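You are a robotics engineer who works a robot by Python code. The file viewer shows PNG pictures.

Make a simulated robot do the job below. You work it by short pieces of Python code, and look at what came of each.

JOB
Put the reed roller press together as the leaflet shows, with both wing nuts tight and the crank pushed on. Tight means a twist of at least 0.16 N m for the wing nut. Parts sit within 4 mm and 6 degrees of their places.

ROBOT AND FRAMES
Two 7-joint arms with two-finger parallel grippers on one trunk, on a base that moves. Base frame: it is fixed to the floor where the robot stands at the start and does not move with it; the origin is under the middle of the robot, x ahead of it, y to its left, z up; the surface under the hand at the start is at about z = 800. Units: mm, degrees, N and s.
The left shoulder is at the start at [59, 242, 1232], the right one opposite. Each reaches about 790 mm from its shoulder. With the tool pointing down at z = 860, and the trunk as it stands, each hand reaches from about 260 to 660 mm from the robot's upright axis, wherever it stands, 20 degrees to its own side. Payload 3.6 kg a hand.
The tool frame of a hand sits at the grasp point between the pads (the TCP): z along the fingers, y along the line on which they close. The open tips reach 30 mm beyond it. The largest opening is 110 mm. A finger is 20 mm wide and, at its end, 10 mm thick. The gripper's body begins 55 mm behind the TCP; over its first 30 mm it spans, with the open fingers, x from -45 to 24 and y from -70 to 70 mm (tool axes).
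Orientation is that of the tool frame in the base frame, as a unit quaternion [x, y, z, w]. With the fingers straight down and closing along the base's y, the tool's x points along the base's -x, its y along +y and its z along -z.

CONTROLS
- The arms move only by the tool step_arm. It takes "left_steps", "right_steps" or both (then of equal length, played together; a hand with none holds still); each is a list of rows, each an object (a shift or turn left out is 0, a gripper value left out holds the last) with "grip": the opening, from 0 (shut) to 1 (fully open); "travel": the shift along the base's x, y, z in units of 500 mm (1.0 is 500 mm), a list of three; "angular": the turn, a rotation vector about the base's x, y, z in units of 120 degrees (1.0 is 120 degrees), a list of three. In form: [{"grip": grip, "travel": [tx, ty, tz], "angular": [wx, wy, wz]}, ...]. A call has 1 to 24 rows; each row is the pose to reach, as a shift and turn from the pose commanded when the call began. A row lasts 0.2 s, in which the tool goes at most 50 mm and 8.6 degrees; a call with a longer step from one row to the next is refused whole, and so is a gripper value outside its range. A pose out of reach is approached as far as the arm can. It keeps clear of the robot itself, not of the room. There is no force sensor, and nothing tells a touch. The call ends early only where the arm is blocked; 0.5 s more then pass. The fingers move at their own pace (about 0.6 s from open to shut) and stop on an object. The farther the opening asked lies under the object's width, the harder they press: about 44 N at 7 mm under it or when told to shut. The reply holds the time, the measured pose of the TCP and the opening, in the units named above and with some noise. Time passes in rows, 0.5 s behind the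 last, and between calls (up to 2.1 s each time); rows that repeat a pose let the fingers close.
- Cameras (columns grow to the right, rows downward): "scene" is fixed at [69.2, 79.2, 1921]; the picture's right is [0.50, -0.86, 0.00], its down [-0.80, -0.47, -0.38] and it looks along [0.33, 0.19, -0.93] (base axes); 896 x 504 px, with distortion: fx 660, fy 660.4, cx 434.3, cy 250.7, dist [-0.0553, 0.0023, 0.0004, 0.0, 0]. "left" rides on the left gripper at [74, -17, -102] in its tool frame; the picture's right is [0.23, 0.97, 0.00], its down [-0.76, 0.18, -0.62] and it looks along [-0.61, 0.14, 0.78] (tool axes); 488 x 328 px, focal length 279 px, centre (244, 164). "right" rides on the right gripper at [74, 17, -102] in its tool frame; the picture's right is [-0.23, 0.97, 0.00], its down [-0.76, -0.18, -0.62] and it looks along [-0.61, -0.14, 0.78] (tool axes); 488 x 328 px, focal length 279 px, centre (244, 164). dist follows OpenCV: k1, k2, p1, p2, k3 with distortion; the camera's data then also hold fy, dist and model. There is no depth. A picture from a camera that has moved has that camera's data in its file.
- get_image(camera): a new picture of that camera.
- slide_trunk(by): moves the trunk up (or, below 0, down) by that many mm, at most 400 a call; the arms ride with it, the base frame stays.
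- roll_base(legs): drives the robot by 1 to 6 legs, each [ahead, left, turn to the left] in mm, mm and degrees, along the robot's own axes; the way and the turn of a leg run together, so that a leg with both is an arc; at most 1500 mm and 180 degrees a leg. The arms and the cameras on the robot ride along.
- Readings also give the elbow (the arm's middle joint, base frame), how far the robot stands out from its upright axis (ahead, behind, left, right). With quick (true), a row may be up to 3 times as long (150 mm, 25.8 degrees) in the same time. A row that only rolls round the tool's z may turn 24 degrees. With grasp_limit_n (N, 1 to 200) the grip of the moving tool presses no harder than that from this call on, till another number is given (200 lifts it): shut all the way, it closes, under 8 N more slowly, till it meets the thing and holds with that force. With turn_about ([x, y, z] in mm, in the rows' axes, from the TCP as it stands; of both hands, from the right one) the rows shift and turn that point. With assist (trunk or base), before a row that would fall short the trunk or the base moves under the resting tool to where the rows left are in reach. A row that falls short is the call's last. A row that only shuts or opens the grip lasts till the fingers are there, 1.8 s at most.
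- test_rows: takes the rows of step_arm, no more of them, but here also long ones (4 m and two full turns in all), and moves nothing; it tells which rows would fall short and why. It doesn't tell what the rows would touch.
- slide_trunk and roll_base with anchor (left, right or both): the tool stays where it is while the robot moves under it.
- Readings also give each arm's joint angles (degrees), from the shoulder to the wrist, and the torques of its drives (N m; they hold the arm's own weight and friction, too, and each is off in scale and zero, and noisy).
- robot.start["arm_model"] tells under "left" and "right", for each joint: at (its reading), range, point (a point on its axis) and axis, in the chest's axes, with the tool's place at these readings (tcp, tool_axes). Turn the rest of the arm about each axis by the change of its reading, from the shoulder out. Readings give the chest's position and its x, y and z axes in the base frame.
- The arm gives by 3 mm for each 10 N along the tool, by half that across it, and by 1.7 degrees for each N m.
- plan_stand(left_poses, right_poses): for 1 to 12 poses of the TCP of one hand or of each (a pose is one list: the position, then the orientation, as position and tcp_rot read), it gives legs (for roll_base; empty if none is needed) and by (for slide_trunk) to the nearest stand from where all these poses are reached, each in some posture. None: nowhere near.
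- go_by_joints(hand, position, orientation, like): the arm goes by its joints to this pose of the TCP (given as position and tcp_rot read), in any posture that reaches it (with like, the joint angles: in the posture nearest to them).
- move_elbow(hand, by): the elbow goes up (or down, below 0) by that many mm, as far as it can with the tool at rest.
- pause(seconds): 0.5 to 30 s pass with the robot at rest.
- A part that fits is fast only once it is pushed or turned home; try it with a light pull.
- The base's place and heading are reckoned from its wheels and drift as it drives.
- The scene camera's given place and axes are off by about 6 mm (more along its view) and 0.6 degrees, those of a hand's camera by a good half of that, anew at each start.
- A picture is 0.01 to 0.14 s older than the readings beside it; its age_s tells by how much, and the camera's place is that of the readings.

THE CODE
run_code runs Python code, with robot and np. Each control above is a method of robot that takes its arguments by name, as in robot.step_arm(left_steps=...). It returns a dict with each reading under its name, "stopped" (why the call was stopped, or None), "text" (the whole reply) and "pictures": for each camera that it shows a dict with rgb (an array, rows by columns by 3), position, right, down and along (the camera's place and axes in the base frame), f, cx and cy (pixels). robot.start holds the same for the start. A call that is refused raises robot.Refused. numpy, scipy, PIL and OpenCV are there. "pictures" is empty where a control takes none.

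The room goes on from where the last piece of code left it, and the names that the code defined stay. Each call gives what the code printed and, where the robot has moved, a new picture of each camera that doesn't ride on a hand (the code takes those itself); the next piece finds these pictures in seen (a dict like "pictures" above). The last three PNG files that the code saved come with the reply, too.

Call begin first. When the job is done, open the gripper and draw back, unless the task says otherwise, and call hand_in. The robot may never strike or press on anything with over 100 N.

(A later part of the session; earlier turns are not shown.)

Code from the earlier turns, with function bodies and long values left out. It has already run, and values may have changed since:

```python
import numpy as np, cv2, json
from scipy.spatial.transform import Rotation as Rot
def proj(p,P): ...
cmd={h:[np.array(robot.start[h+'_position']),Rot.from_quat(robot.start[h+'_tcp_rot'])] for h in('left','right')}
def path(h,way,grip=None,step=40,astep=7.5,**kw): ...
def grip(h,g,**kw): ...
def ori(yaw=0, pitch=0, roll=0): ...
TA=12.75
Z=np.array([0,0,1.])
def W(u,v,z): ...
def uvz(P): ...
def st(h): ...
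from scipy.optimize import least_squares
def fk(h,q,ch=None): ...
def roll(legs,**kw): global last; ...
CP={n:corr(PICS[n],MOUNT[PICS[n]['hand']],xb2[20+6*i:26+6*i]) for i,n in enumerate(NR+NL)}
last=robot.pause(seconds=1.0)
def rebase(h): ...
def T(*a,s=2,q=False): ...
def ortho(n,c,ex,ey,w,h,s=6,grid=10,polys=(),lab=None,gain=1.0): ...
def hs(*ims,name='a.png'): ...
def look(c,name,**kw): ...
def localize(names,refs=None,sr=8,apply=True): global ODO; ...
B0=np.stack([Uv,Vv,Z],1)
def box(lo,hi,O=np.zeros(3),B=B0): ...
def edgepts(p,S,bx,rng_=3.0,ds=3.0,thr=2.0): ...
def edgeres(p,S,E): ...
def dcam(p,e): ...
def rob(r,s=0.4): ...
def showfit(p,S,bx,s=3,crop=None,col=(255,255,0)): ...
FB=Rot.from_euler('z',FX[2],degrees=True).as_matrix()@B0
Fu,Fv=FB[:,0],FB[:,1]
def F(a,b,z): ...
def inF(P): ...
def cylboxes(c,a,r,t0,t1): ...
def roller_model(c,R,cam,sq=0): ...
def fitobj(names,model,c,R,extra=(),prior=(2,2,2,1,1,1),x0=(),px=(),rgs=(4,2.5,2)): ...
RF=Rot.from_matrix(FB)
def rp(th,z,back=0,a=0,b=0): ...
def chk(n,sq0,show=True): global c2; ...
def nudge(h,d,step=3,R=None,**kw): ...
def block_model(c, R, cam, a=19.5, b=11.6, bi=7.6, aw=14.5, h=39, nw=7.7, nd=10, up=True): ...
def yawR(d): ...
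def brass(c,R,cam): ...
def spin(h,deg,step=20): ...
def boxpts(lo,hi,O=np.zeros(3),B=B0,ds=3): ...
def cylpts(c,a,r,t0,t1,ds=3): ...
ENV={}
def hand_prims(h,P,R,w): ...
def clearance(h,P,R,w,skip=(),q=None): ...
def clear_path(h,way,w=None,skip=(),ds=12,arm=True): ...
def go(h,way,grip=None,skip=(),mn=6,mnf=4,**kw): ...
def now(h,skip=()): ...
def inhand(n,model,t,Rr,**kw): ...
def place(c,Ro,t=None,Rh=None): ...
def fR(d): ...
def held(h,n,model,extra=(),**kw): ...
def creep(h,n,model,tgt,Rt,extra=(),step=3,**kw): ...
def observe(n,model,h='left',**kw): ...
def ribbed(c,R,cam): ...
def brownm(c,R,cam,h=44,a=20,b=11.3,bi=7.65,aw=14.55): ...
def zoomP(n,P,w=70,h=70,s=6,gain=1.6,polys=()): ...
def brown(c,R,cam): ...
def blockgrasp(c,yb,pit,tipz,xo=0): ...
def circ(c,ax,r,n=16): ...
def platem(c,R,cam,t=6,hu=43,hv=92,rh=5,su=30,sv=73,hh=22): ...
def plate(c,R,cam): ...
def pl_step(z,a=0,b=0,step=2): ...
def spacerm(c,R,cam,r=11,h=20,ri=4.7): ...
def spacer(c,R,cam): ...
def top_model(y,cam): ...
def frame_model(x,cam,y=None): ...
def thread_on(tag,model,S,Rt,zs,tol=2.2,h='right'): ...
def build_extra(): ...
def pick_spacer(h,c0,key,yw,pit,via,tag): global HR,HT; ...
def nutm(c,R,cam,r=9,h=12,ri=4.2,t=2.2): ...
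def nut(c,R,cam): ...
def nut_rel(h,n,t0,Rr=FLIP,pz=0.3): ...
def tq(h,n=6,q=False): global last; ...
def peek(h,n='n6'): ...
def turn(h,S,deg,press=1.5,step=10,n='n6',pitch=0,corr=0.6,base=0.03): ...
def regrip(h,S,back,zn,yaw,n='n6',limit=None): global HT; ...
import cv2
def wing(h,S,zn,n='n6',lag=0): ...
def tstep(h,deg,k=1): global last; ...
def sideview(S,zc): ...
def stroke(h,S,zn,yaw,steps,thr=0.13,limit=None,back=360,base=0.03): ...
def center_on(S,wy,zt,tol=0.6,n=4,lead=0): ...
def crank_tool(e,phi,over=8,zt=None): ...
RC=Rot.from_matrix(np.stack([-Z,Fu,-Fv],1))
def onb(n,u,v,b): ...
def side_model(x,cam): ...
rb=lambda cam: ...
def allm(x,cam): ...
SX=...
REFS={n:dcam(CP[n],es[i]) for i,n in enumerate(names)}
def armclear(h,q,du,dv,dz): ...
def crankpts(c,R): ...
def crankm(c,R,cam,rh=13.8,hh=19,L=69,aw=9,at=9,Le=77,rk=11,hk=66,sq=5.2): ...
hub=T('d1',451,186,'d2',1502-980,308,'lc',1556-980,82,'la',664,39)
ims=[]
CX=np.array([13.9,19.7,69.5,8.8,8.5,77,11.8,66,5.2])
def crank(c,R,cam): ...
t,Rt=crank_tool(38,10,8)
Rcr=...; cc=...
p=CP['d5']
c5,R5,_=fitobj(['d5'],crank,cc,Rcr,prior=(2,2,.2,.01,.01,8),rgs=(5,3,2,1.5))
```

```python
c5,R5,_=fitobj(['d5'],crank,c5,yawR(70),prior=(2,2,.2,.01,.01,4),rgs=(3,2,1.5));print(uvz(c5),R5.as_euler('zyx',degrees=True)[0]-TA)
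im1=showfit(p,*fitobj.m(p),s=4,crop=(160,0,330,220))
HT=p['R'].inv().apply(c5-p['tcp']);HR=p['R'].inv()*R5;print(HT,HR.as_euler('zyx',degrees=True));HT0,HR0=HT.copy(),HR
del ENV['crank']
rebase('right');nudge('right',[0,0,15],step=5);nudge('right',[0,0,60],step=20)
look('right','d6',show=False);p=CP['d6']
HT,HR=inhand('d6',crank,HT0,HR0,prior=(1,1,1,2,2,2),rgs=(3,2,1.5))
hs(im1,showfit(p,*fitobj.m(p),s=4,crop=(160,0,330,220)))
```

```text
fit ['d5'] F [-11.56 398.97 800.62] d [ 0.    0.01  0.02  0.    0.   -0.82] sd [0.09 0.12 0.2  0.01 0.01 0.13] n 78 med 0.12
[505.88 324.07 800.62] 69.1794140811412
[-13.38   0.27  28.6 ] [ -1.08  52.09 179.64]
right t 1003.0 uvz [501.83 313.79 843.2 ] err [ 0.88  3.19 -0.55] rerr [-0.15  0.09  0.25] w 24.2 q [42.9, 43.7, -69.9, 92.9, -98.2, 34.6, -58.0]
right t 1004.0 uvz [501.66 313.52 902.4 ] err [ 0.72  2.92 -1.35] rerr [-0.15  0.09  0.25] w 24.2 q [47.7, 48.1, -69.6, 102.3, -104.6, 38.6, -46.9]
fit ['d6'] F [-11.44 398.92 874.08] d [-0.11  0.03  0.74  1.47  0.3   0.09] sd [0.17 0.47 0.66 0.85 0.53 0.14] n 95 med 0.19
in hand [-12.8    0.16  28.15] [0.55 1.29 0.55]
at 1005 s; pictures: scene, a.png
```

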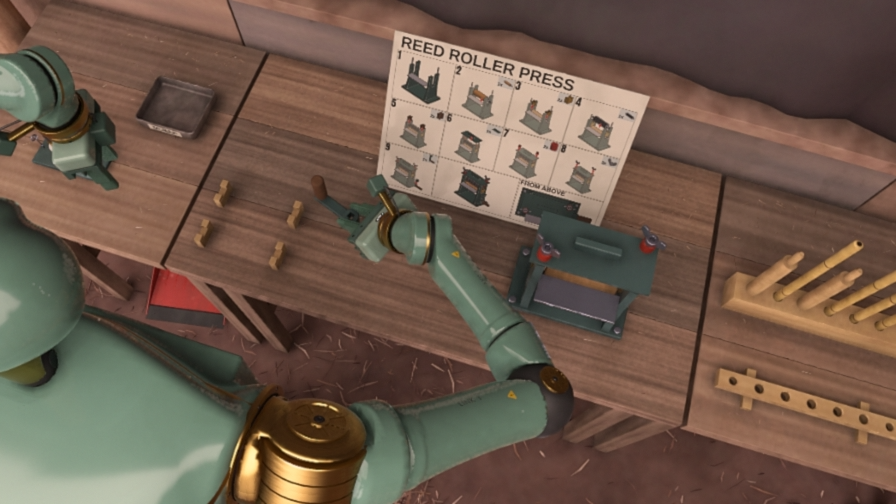

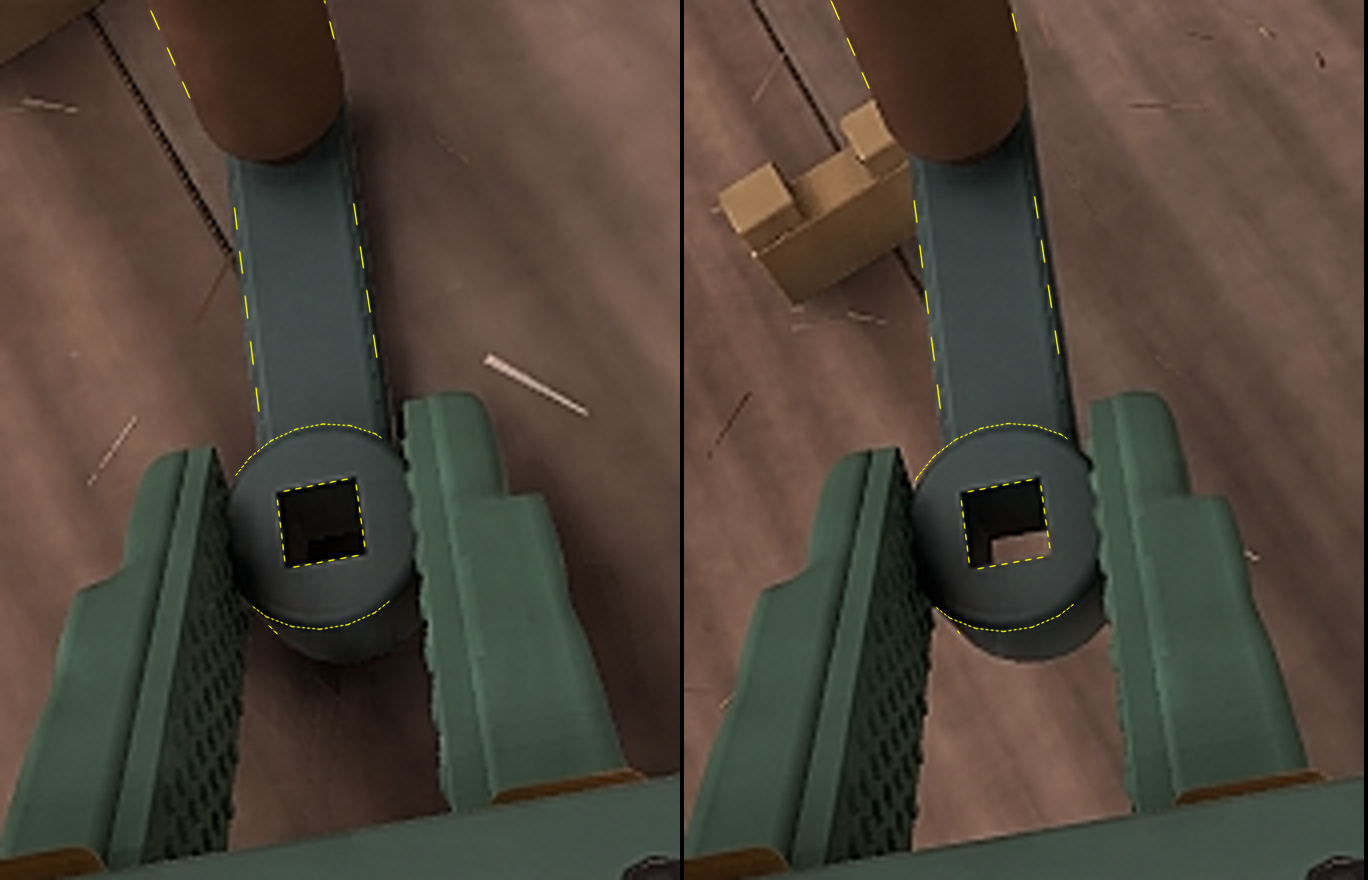

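```python
HT,HR=HT0.copy(),HR0
rebase('right')
go('right',[(W(470,290,1000),ori(TA-110,-25)),(W(420,250,1100),ori(TA-130,0))],step=30)
go('right',[(W(390,230,1130),ori(TA-200,0)),(W(385,220,1140),ori(TA-270,0))],step=30)
rebase('left');go('left',[(W(400,640,1120),ori(TA-40))])
now('right');now('left')
look('right','d7',show=False);p=CP['d7'];inhand('d7',crank,HT0,HR0,prior=(1,1,1,2,2,2),rgs=(3,2,1.5))
hs(showfit(p,*crank(p['tcp']+p['R'].apply(HT),p['R']*HR,p['position']),s=4,crop=(160,0,330,220)))
```

```text
right t 1006.8 uvz [ 419.98  254.28 1102.2 ] err [-0.02  4.28  2.2 ] rerr [-0.11 -0.04 -0.08] w 24.2 q [96.9, 45.7, -82.6, 124.2, -124.9, 119.0, -11.7]
right t 1011.2 uvz [ 386.84  222.92 1142.  ] err [1.84 2.92 2.  ] rerr [0.02 0.16 0.16] w 24.2 q [87.8, 49.9, -62.6, 130.7, -134.2, 141.2, 116.2]
left t 1012.4 uvz [ 400.33  645.05 1120.3 ] err [0.33 5.05 0.3 ] rerr [ 0.05 -0.15  0.29] w 40.1 q [130.4, 53.6, -116.5, 129.9, 135.6, -95.2, 59.3]
{'body': (235.0, 'nutL'), 'back': (248.8, 'nutL'), 'fing': (213.1, 'nutL'), 'cam': (234.7, 'nutL'), 'wrist': (282.9, 'nutL'), 'arm': (175.6, 'nutL')} [ 316.84  -38.37 1232.6 ]
{'body': (343.7, 'cradle'), 'back': (373.7, 'cradle'), 'fing': (259.5, 'cradle'), 'cam': (383.8, 'cradle'), 'wrist': (391.2, 'cradle'), 'arm': (390.7, 'wall')} [ 275.38  902.99 1354.1 ]
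fit ['d7'] F [-131.5  307.7 1114. ] d [ 0.37 -0.36  0.39 -0.39 -1.3  -0.53] sd [0.2  0.41 0.8  1.1  0.36 0.35] n 72 med 0.15
in hand [-13.01  -0.09  28.21] [1.29 0.4  0.53]
at 1013 s; pictures: scene, a.png
```

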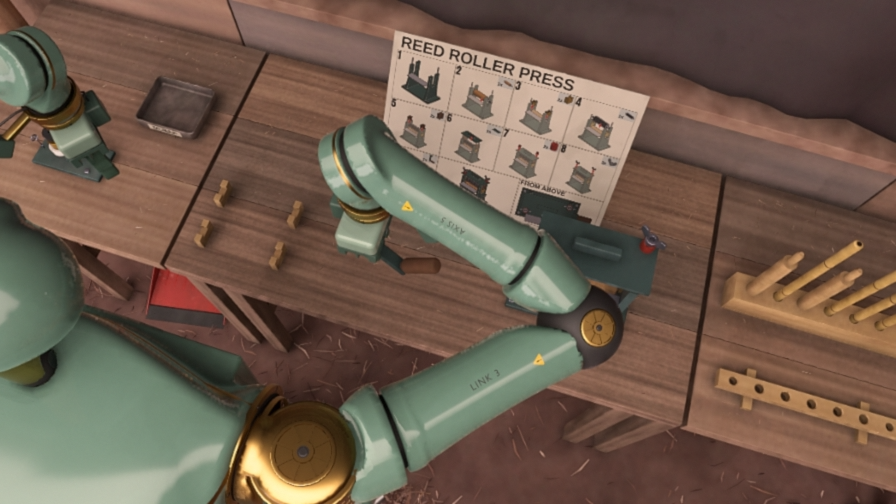

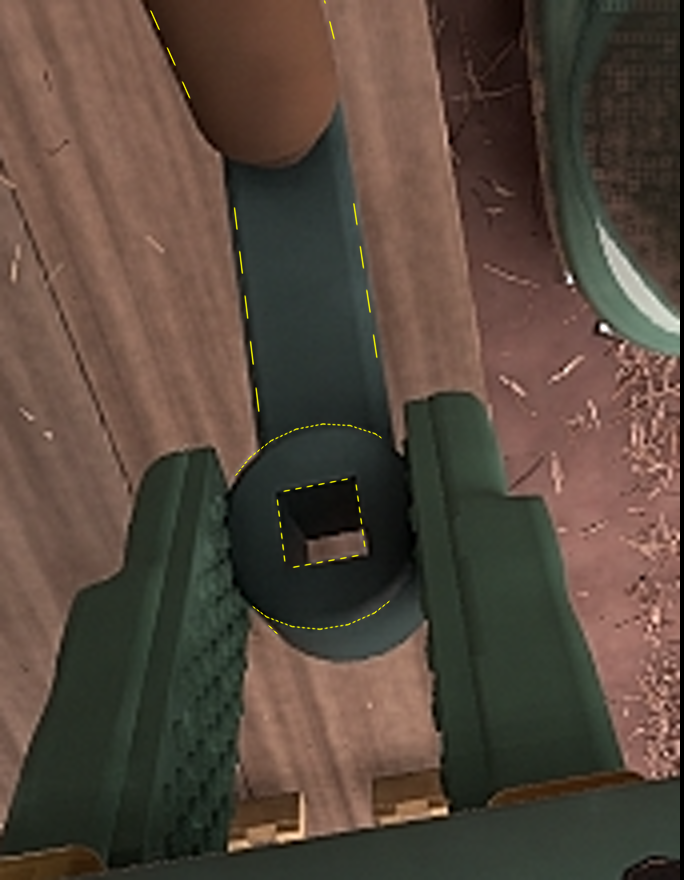

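```python
roll([[0,-535,0],[55,0,0]])
KF={h:None for h in('left','right')}
rebase('left');rebase('right');st('left');st('right')
go('right',[(W(450,-290,1090),ori(TA-270,15))],step=25)
look('right','la',show=False);look('left','lb',show=False)
hs(*[cv2.resize(CP[n]['rgb'],None,fx=2,fy=2,interpolation=cv2.INTER_CUBIC) for n in('la','lb')])
```

```text
None [121.0, -90.7, 13.1] [  98.   -115.17    0.  ] [411.0, 299.0, 548.0, 536.0]
left t 1017.7 uvz [ 456.09  104.42 1120.6 ] err [1.9  3.32 0.54] rerr [0.03 0.05 0.14] w 40.1 q [130.3, 53.6, -116.4, 129.9, 135.6, -95.2, 59.2]
right t 1017.7 uvz [ 444.03 -315.89 1142.3 ] err [2.26 2.51 0.9 ] rerr [0.04 0.03 0.17] w 24.2 q [87.8, 49.9, -62.6, 130.8, -134.2, 141.1, 116.1]
right t 1019.5 uvz [ 451.52 -287.33 1090.1 ] err [1.52 2.67 0.1 ] rerr [-0.18  0.24 -0.11] w 24.2 q [66.9, 50.5, -51.1, 131.8, -132.0, 123.2, 123.0]
at 1020 s; pictures: scene, a.png
```

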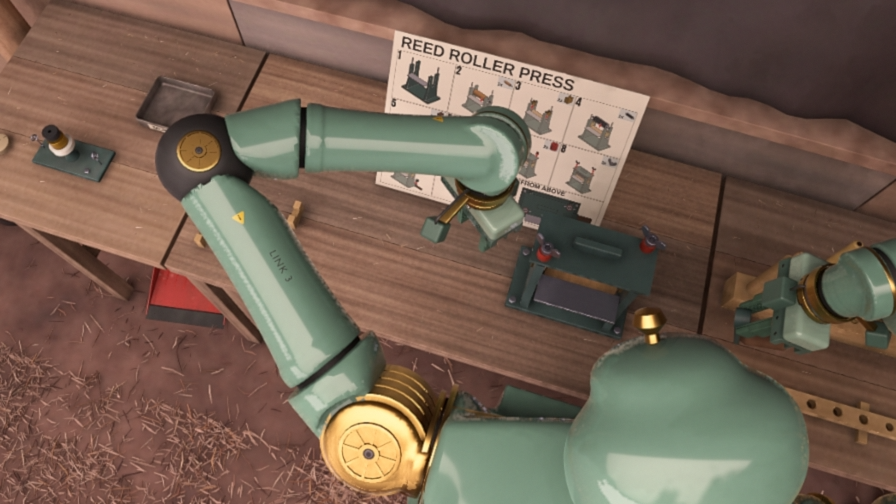

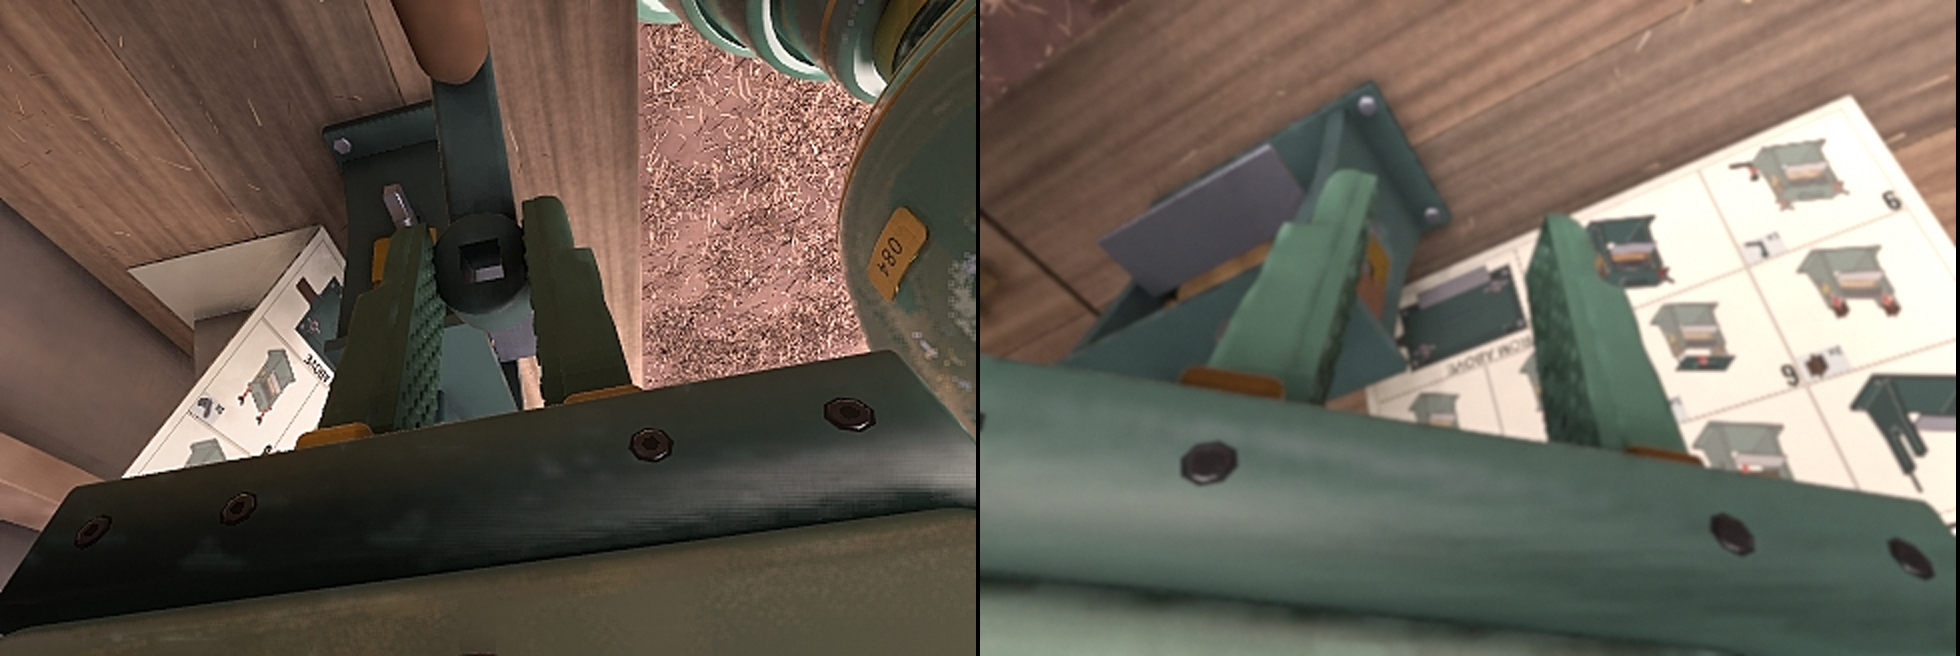

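```python
go('right',[place(F(-60,-150,975),RC)],step=25)
look('right','lc',show=False)
localize(['la','lc','lb'],sr=12)
def regs(n,feed=True,sp=1.5,rgs=(4,2.5,2),sq=True,q=False,sa=.07):
    p0=CP[n];e=np.zeros(6);bx=crank(p0['tcp']+p0['R'].apply(HT),p0['R']*HR,p0['position'])[1] if HELD[0] else []
    if HELD[0]:
        c=p0['tcp']+p0['R'].apply(HT);Ro=p0['R']*HR;B=Ro.as_matrix()
        bx=cylboxes(c,B[:,2],16.5,-1,21)+[box([0,-12,-1],[80,12,11],c,B)]+cylboxes(c+B[:,0]*69.5,B[:,2],14.5,8,68)
    S,b2=allm(SX,p0['position']);bx=list(bx)+b2
    if not sq: S=S[:-8]
    for rg in rgs:
        E=edgepts(dcam(p0,e),S,bx,rg,ds=2.5,thr=1.5)
        s=least_squares(lambda y:np.r_[rob(edgeres(dcam(p0,y),S,E)),y/[sp,sp,sp,sa,sa,sa]],e);e=s.x
    r=edgeres(dcam(p0,e),S,E);sd=np.sqrt(np.diag(np.linalg.inv(s.jac.T@s.jac)))
    p=dcam(p0,e);dR=Rot.from_rotvec(np.radians(B0@e[3:]));p['R']=dR*p0['R'];p['tcp']=p['position']+dR.apply(p0['tcp']-p0['position']);CP[n]=p
    if not q: print('regs',n,e,'sd',sd[:3],'n',len(E),'med',np.median(np.abs(r)).round(2))
    if feed:
        k=KF[p['hand']];k['off']=k['off']+(p['tcp']-p0['tcp']);k['var']=0.05
    regs.S,regs.bx=S,bx
    return p
HELD=[True]
p=regs('lc');rebase('right')
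hs(showfit(p,regs.S,regs.bx,s=3))
```

```text
right t 1021.9 uvz [ 455.21 -251.98  988.8 ] err [ 0.57  0.82 -0.55] rerr [ 0.12 -0.21  0.25] w 24.2 q [33.0, 50.8, -39.1, 128.1, -126.6, 88.0, 119.9]
odo [-5.07 -2.54 -0.12] was [-2.03 -3.32 -0.17] n 207 med 0.5 inl 0.9
   la 40 [-4.82 -2.37  0.53]
   lc 33 [-5.18 -2.25  0.49]
   lb 134 [-5.53 -2.82  0.73]
regs lc [-0.95  0.02  1.23 -0.02 -0.    0.01] sd [0.4  0.6  0.41] n 102 med 0.15
at 1022 s; pictures: scene, a.png
```

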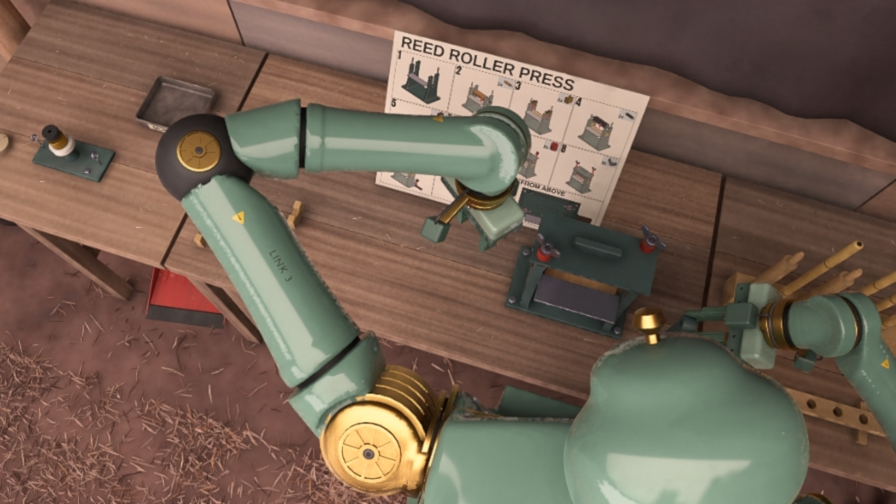

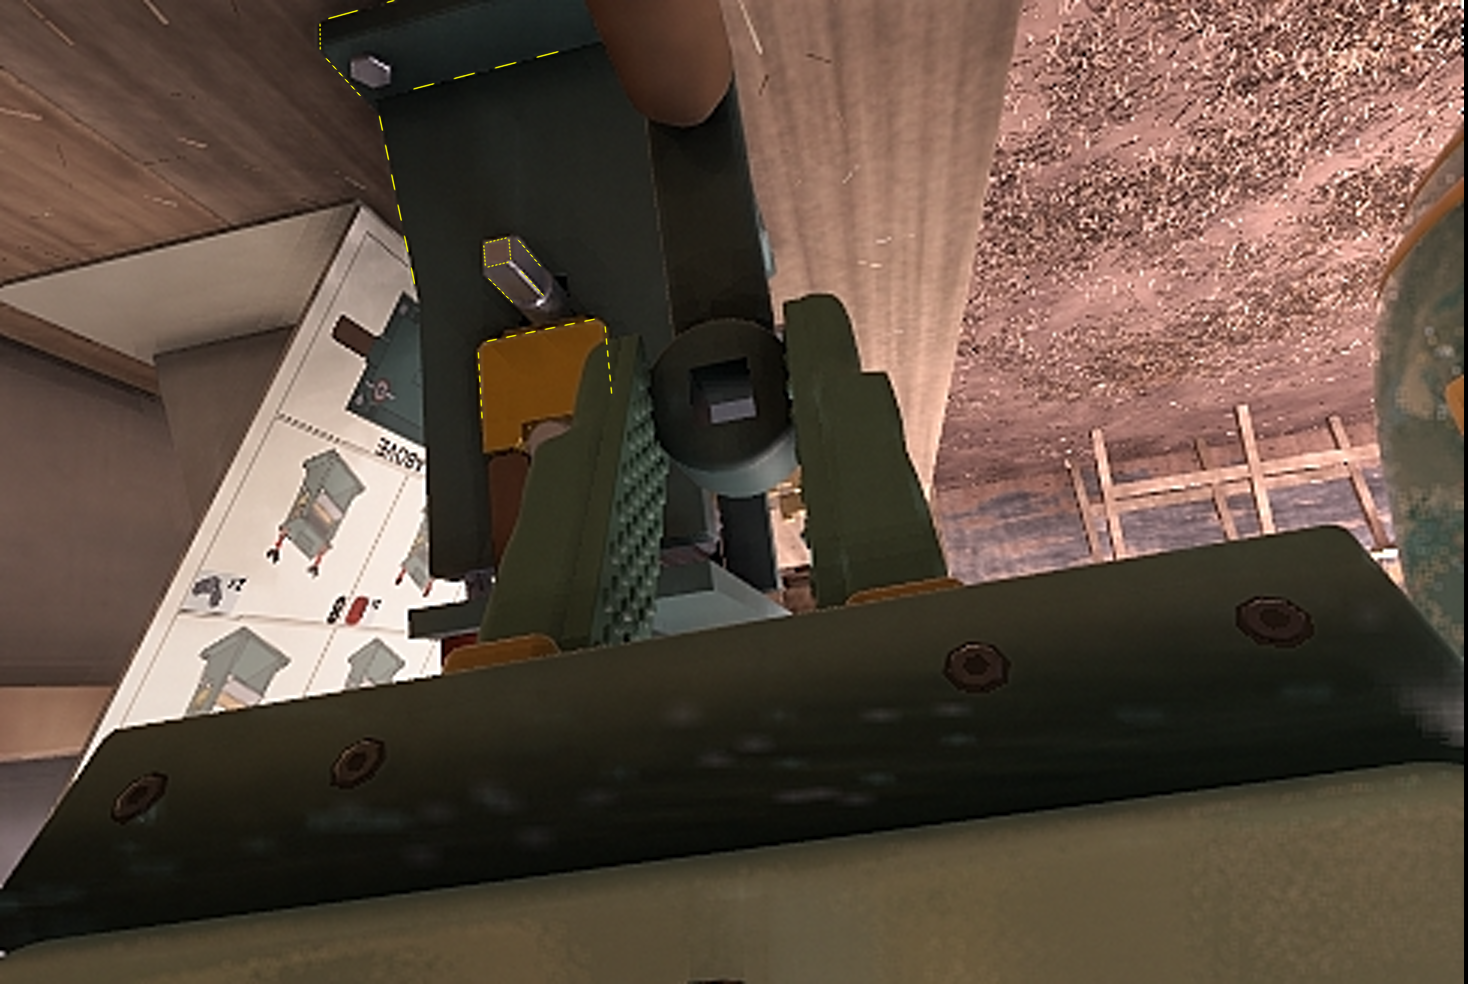

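```python
go('right',[place(F(-32,-135,910),RC)],step=15)
look('right','e1',show=False);p=regs('e1');rebase('right')
def sqpoly(c,R,z,s): B=R.as_matrix();return np.array([c+B@[x*s,y*s,z] for x,y in((1,1),(1,-1),(-1,-1),(-1,1),(1,1))])
def hubview(n,g=2.0,w=70,s=9,extra=()):
    p=CP[n];c=p['tcp']+p['R'].apply(HT);Ro=p['R']*HR;B=Ro.as_matrix();an=np.linspace(0,2*np.pi,40)
    ring=lambda z:c+B[:,2]*z+13.9*(np.outer(np.cos(an),B[:,0])+np.outer(np.sin(an),B[:,1]))
    return zoomP(n,c+B[:,2]*10,w,w,s,gain=g,polys=[sqpoly(c,Ro,19.7,5.2),sqpoly(c,Ro,0,5.2),ring(19.1),ring(0.6)[10:30]]+list(extra))
t_,r_=inhand('e1',crank,HT0,HR0,prior=(1,1,1,2,2,2),rgs=(3,2,1.5))
hs(hubview('d6',1.3),hubview('d7',1.8),hubview('e1'))
```

```text
right t 1024.0 uvz [ 489.98 -234.72  921.8 ] err [ 7.27  3.2  -2.55] rerr [ 0.14 -0.    0.15] w 24.2 q [32.5, 43.3, -44.7, 114.6, -130.1, 82.9, 113.4]
regs e1 [-0.89 -0.03  1.05  0.02  0.02  0.  ] sd [0.3  0.32 0.31] n 121 med 0.09
fit ['e1'] F [ -31.76 -134.52  910.45] d [-0.27 -0.67  0.24 -0.16 -0.74  0.37] sd [0.15 0.63 0.43 0.83 0.15 0.32] n 97 med 0.19
in hand [-13.     0.54  28.  ] [ 0.36  0.15 -0.75]
at 1024 s; pictures: scene, a.png
```

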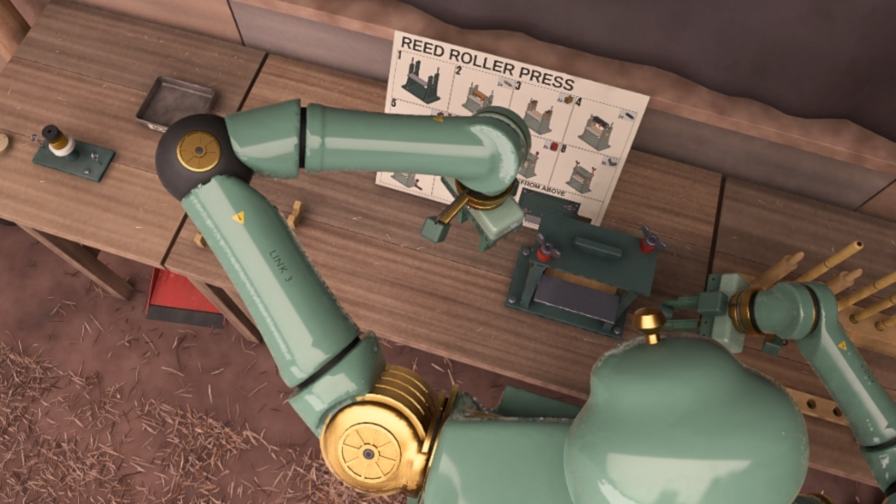

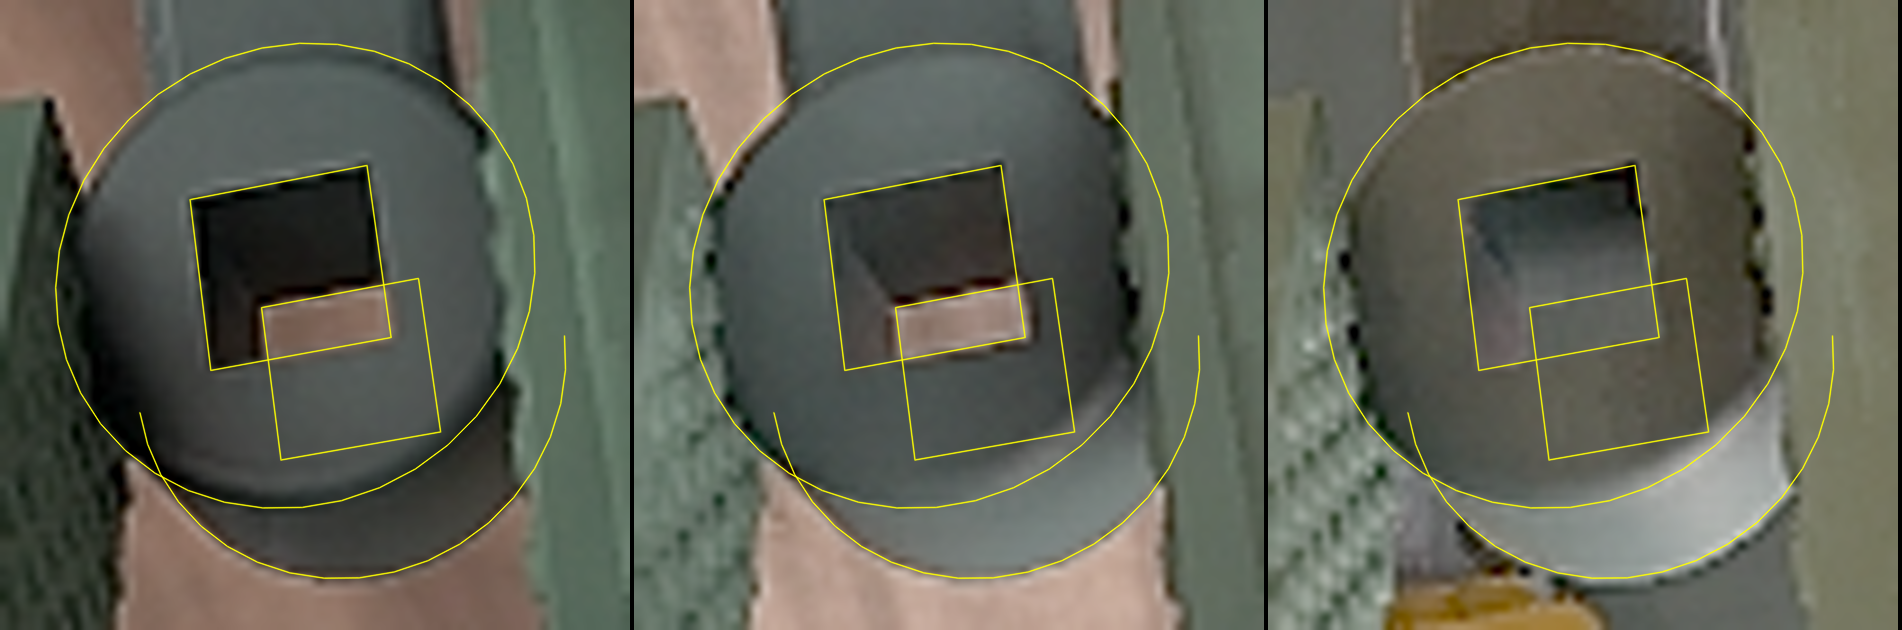

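```python
ims=[]
for p in (REFS['s1'],REFS['s2'],CP['e1']):
    c=F(0.4,-110,900.6)
    ims.append(ortho(p,c,Fu,-Z,24,24,25,grid=0,polys=[np.array([F(0.4+3.7*x,-110,900.6+3.7*y) for x,y in((1,1),(1,-1),(-1,-1),(-1,1),(1,1))])],gain=1.3))
hs(*ims)
for n in('s1','s2'): CP[n+'r']=REFS[n]
fitobj(['s1r','s2r','e1'],roller_model,F(0.4,0,900.6),RF,prior=(1,1,1,.01,.01,.01),x0=(0,),px=(8,),rgs=(2,1.5))
```

```text
fit ['s1r', 's2r', 'e1'] F [  0.2   -0.09 900.65] d [-0.2  -0.09  0.05 -0.    0.    0.    3.42] sd [0.21 0.86 0.3  0.01 0.01 0.01 3.15] n 38 med 0.21
at 1024 s; pictures: a.png
```

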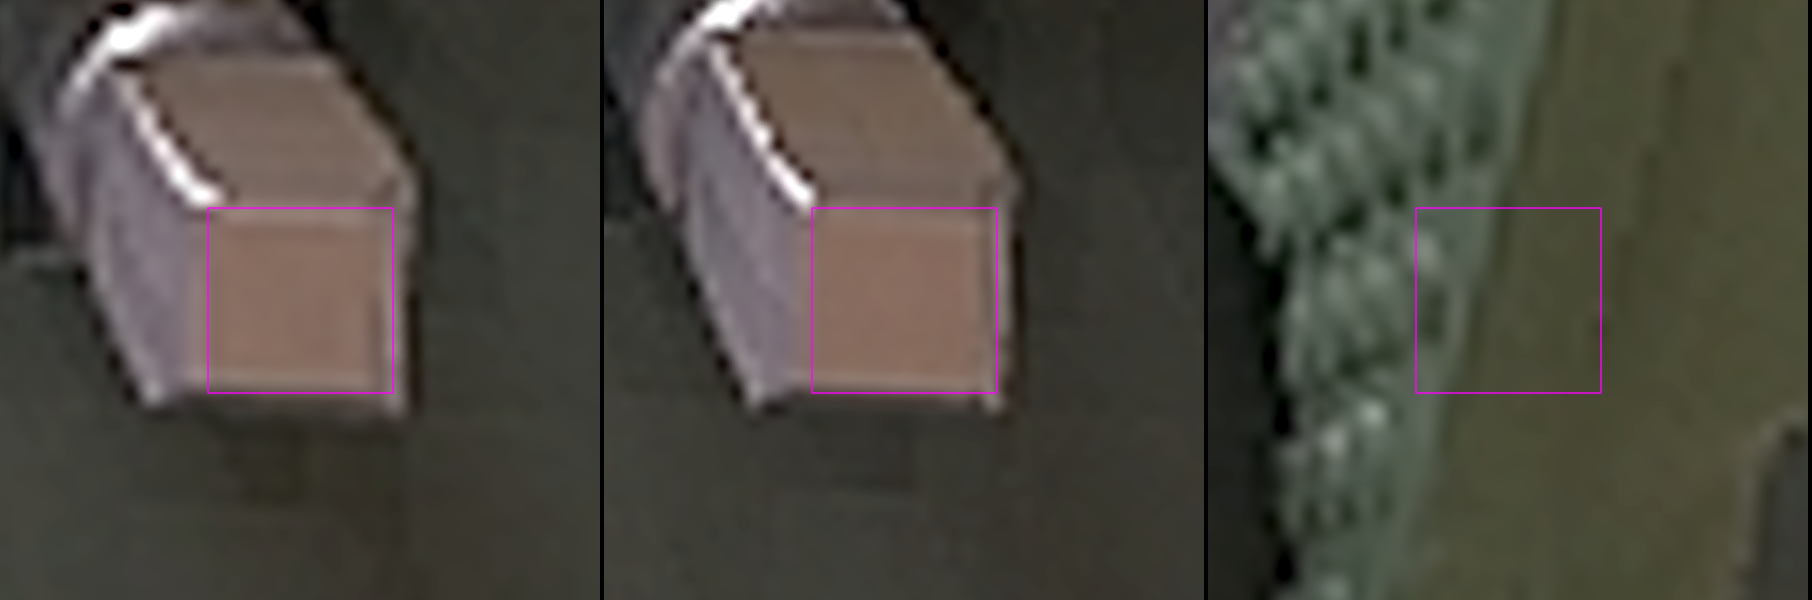

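```python
RCt=Rot.from_rotvec(np.radians(0.7)*Fv)*RC
def cpose(n,**kw):
    look('right',n,show=False);p=regs(n,sq=False,q=True,**kw);c=inF(p['tcp']+p['R'].apply(HT));r=np.degrees(FB.T@((p['R']*HR)*RC.inv()).as_rotvec())
    print('crank F',c,'rot(a,b,z)',r,'tau',last['right_joint torques']);return c,r
def sqview(n):
    pol=[np.array([F(0.4+s*x,b,900.6+s*y) for x,y in((1,1),(1,-1),(-1,-1),(-1,1),(1,1))]) for s,b in((3.9,-110),)]
    return hubview(n,2.0,extra=pol)
rebase('right');go('right',[place(F(-10,-128,902),RCt),place(F(0.4,-124,900.6),RCt)],step=8)
c,r=cpose('e2')
for k in range(5):
    rebase('right');go('right',[place(F(0.4,-115,900.6),RCt)],step=3,verbose=False,skip=('lower',));c,r=cpose('e3')
    if np.hypot(c[0]-0.4,c[2]-900.6)<0.5: break
hs(sqview('e2'),sqview('e3'),showfit(CP['e3'],regs.S,regs.bx,s=3,crop=(140,0,350,210)))
```

```text
closest ('fing', (16.6, 'lower', 2))
right t 1025.7 uvz [ 521.94 -224.42  914.8 ] err [ 6.6   2.65 -0.15] rerr [-0.   -0.17  0.14] w 24.2 q [36.8, 38.9, -46.5, 106.3, -129.6, 83.9, 110.1]
crank F [  -0.31 -124.3   901.26] rot(a,b,z) [-0.08  0.45  0.01] tau [11.76, 2.33, 6.45, 3.91, 0.37, -0.28, -0.01]
crank F [   0.87 -114.7   899.99] rot(a,b,z) [-0.2   0.98  0.07] tau [11.4, 2.79, 6.27, 3.96, 0.29, -0.32, -0.04]
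crank F [  -0.12 -115.22  899.7 ] rot(a,b,z) [-0.08  0.5   0.05] tau [12.09, 2.25, 6.02, 4.19, 0.33, -0.31, 0.01]
crank F [   0.42 -115.2   901.08] rot(a,b,z) [ 0.37  0.65 -0.49] tau [11.77, 2.9, 6.63, 4.14, 0.36, -0.31, 0.03]
at 1030 s; pictures: scene, a.png
```

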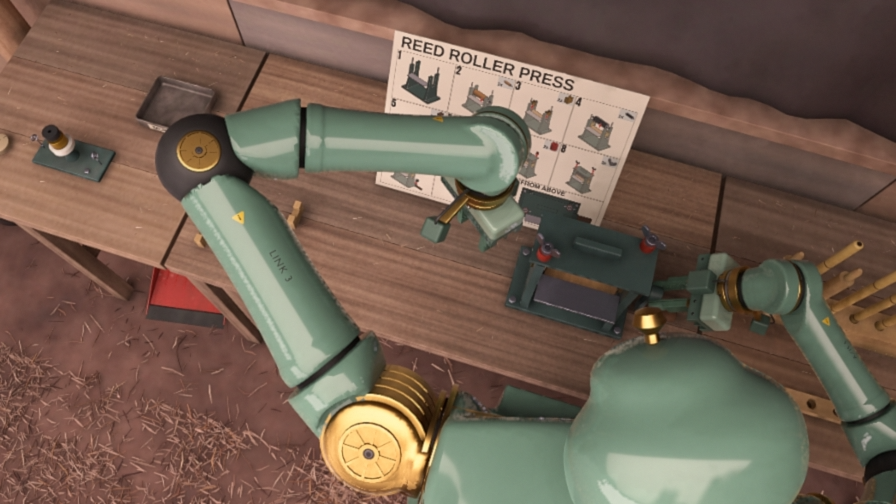

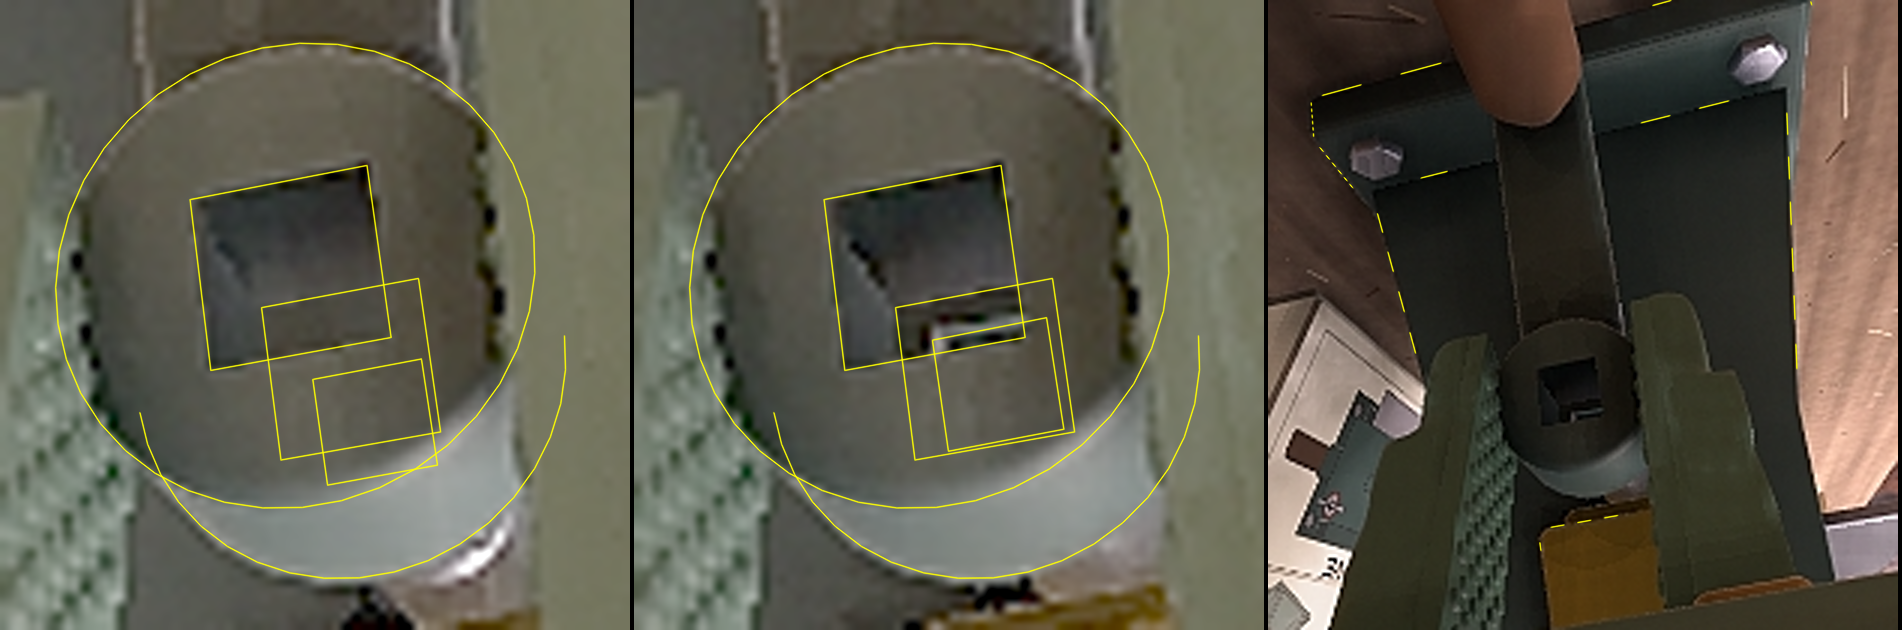

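```python
ims=[]
for b in(-111.5,-108.5,-105.5):
    rebase('right');path('right',[place(F(0.4,b,900.6),RCt)],step=1.5,verbose=False);c,r=cpose('e4');ims.append(sqview('e4'))
    if c[1]<b-1.8: print('lagging');break
hs(*ims)
```

```text
crank F [   0.78 -111.97  900.07] rot(a,b,z) [-0.26  1.06  0.07] tau [11.4, 2.5, 6.47, 3.85, 0.38, -0.31, -0.08]
crank F [   0.44 -108.74  900.53] rot(a,b,z) [-0.18  0.6   0.1 ] tau [12.1, 1.78, 6.53, 4.08, 0.37, -0.56, -0.02]
crank F [  -0.13 -104.87  901.33] rot(a,b,z) [0.3  0.77 0.11] tau [11.66, 1.79, 6.34, 4.14, 0.43, -0.27, -0.04]
at 1034 s; pictures: scene, a.png
```

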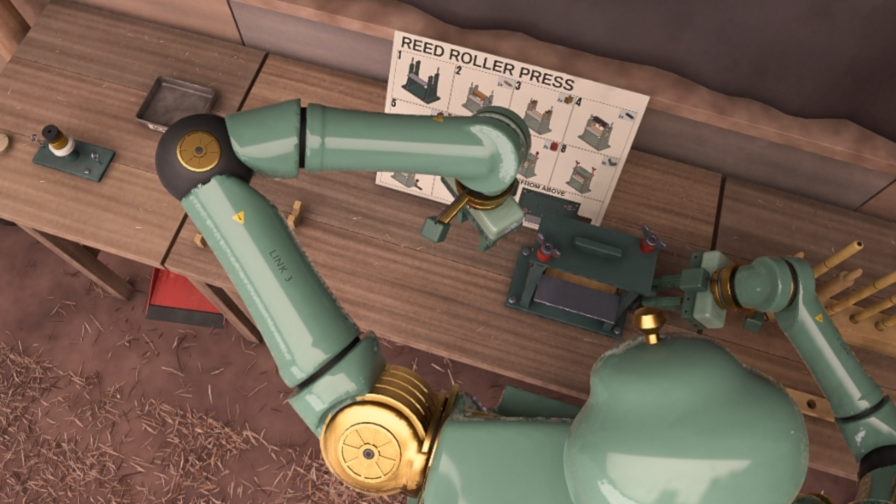

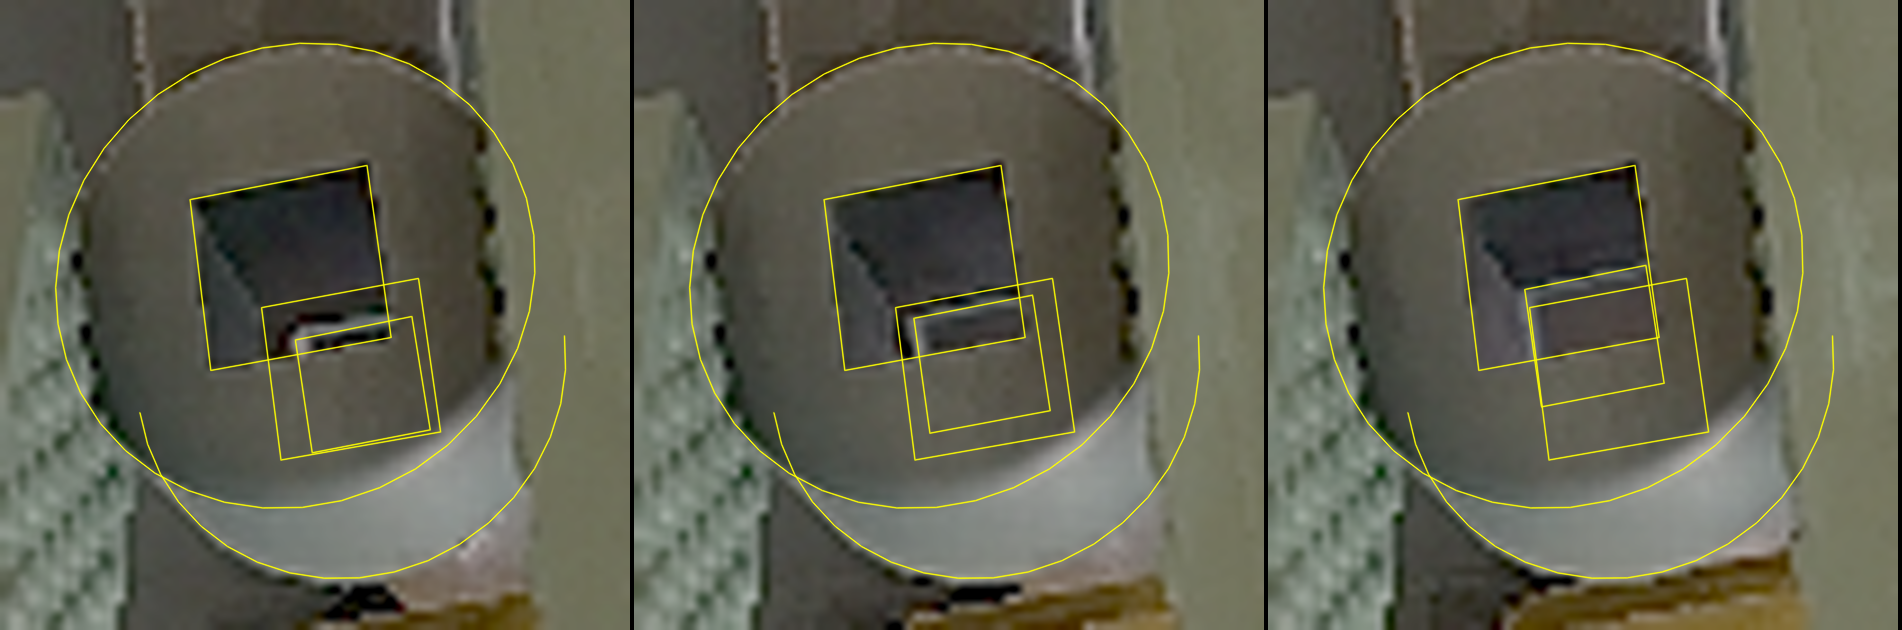

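```python
def cmdc():
    P,R=cmd['right'];return inF(P+R.apply(HT))
rebase('right');ims=[]
P,R=place(F(0.2,-102,900.9),RCt);path('right',[(P,R)],step=1.5,verbose=False)
for k in range(5):
    if k: nudge('right',[0,3,0],step=1.5,verbose=False)
    c,r=cpose('e4',feed=False);print('   cmd',cmdc());ims.append(hubview('e4',2.0,w=60,s=6))
    if c[1]<cmdc()[1]-3: print('lagging');break
hs(*ims)
```

```text
crank F [  -0.03 -101.78  900.89] rot(a,b,z) [-0.13  0.83 -0.03] tau [12.28, 1.5, 6.87, 3.55, -0.12, -1.02, 0.07]
   cmd [   0.2 -102.   900.9]
crank F [ -0.02 -98.89 901.31] rot(a,b,z) [-0.16  0.83 -0.15] tau [12.54, 1.61, 7.32, 3.68, 0.0, -0.79, 0.0]
   cmd [  0.2 -99.  900.9]
crank F [ -0.08 -96.82 901.22] rot(a,b,z) [-0.2   0.74 -0.23] tau [11.82, 1.54, 6.29, 4.01, 0.18, -0.52, 0.02]
   cmd [  0.2 -96.  900.9]
crank F [ -0.01 -93.59 901.02] rot(a,b,z) [-0.23  0.86 -0.12] tau [13.24, 1.5, 7.38, 3.95, 0.06, -0.84, 0.0]
   cmd [  0.2 -93.  900.9]
crank F [ -0.41 -91.43 901.17] rot(a,b,z) [-0.22  0.84  0.39] tau [12.24, 0.52, 6.15, 3.35, 0.01, -0.83, 0.17]
   cmd [  0.2 -90.  900.9]
at 1040 s; pictures: scene, a.png
```

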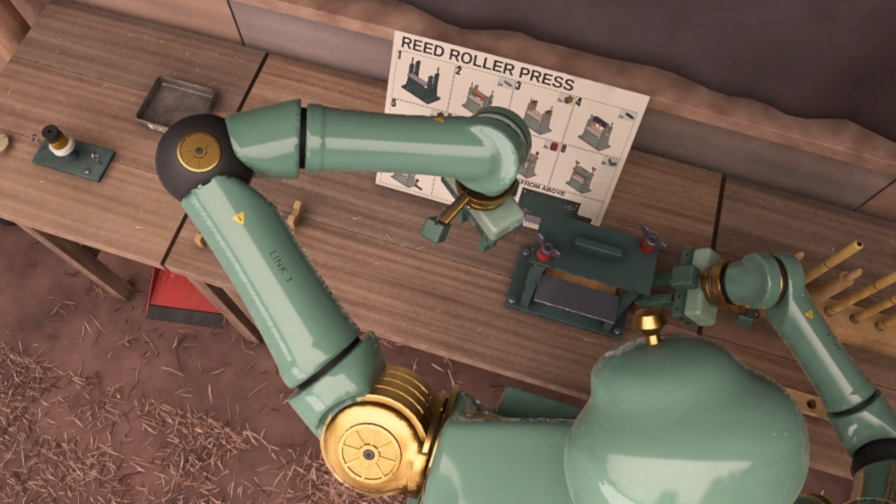

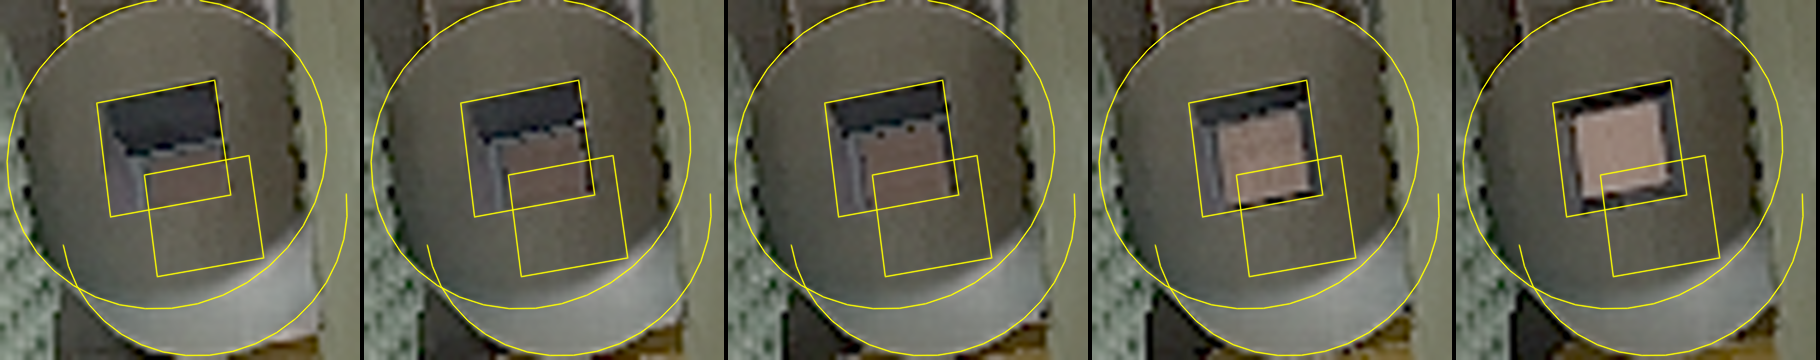

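```python
def jac(h):
    q=np.array(last[h+'_joint angles'],float);P0,R0,_=fk(h,q);J=[]
    for i in range(7):
        d=q.copy();d[i]+=0.1;P1,R1,_=fk(h,d)
        Ra=R0 if isinstance(R0,Rot) else Rot.from_matrix(R0);Rb=R1 if isinstance(R1,Rot) else Rot.from_matrix(R1)
        J.append(np.r_[(P1-P0)/1000,(Rb*Ra.inv()).as_rotvec()]/np.radians(0.1))
    return np.array(J).T
tau0=np.array([11.75,2.0,6.4,4.0,0.36,-0.31,-0.02])
def force(h='right'):
    J=jac(h);dt=np.array(last[h+'_joint torques'])-tau0;w=np.array([.4,.4,.4,.2,.1,.1,.04])
    A=np.vstack([J.T/w[:,None],np.hstack([np.zeros((3,3)),np.eye(3)/0.4])]);x=np.linalg.lstsq(A,np.r_[dt/w,0,0,0],rcond=None)[0];return FB.T@x[:3]
print(force());ims=[]
for k in range(3):
    nudge('right',[0,2,0],step=1,verbose=False)
    c,r=cpose('e5',feed=False);f_=force();print('   cmd',cmdc(),'force',f_);ims.append(hubview('e5',2.0,w=70,s=8))
    if f_[1]>22: break
hs(*ims)
```

```text
Traceback (most recent call last):
  File "code189", line 12, in <module>
    print(force());ims=[]
          ~~~~~^^
  File "code189", line 10, in force
    J=jac(h);dt=np.array(last[h+'_joint torques'])-tau0;w=np.array([.4,.4,.4,.2,.1,.1,.04])
  File "code189", line 2, in jac
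    q=np.array(last[h+'_joint angles'],float);P0,R0,_=fk(h,q);J=[]
                                              ^^^^^^^
ValueError: too many values to unpack (expected 3)
at 1040 s; pictures: none, as the robot has not moved
```

```python
def jac(h):
    q=np.array(last[h+'_joint angles'],float);P0,R0=fk(h,q)[:2];J=[]
    for i in range(7):
        d=q.copy();d[i]+=0.1;P1,R1=fk(h,d)[:2]
        Ra=R0 if isinstance(R0,Rot) else Rot.from_matrix(R0);Rb=R1 if isinstance(R1,Rot) else Rot.from_matrix(R1)
        J.append(np.r_[(P1-P0)/1000,(Rb*Ra.inv()).as_rotvec()]/np.radians(0.1))
    return np.array(J).T
print(force());ims=[]
for k in range(3):
    nudge('right',[0,2,0],step=1,verbose=False)
    c,r=cpose('e5',feed=False);f_=force();print('   cmd',cmdc(),'force',f_);ims.append(hubview('e5',2.0,w=70,s=8))
    if f_[1]>22: break
hs(*ims)
```

```text
[ 4.25  5.12 -2.52]
crank F [ -0.46 -91.01 901.16] rot(a,b,z) [-0.27  0.86  0.32] tau [12.37, -0.81, 6.68, 4.24, 0.27, -1.36, 0.28]
   cmd [  0.2 -88.  900.9] force [ 3.85  7.78 -1.66]
crank F [ -0.42 -90.48 901.18] rot(a,b,z) [-0.33  0.95  0.26] tau [13.01, -2.13, 6.45, 5.4, 0.66, -1.44, 0.24]
   cmd [  0.2 -86.  900.9] force [ 2.74 10.11  0.42]
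crank F [ -0.32 -90.43 901.17] rot(a,b,z) [-0.45  1.05  0.24] tau [13.66, -5.95, 6.36, 6.31, 1.07, -2.03, 0.24]
   cmd [  0.2 -84.  900.9] force [ 5.69 18.38  0.09]
at 1043 s; pictures: scene, a.png
```

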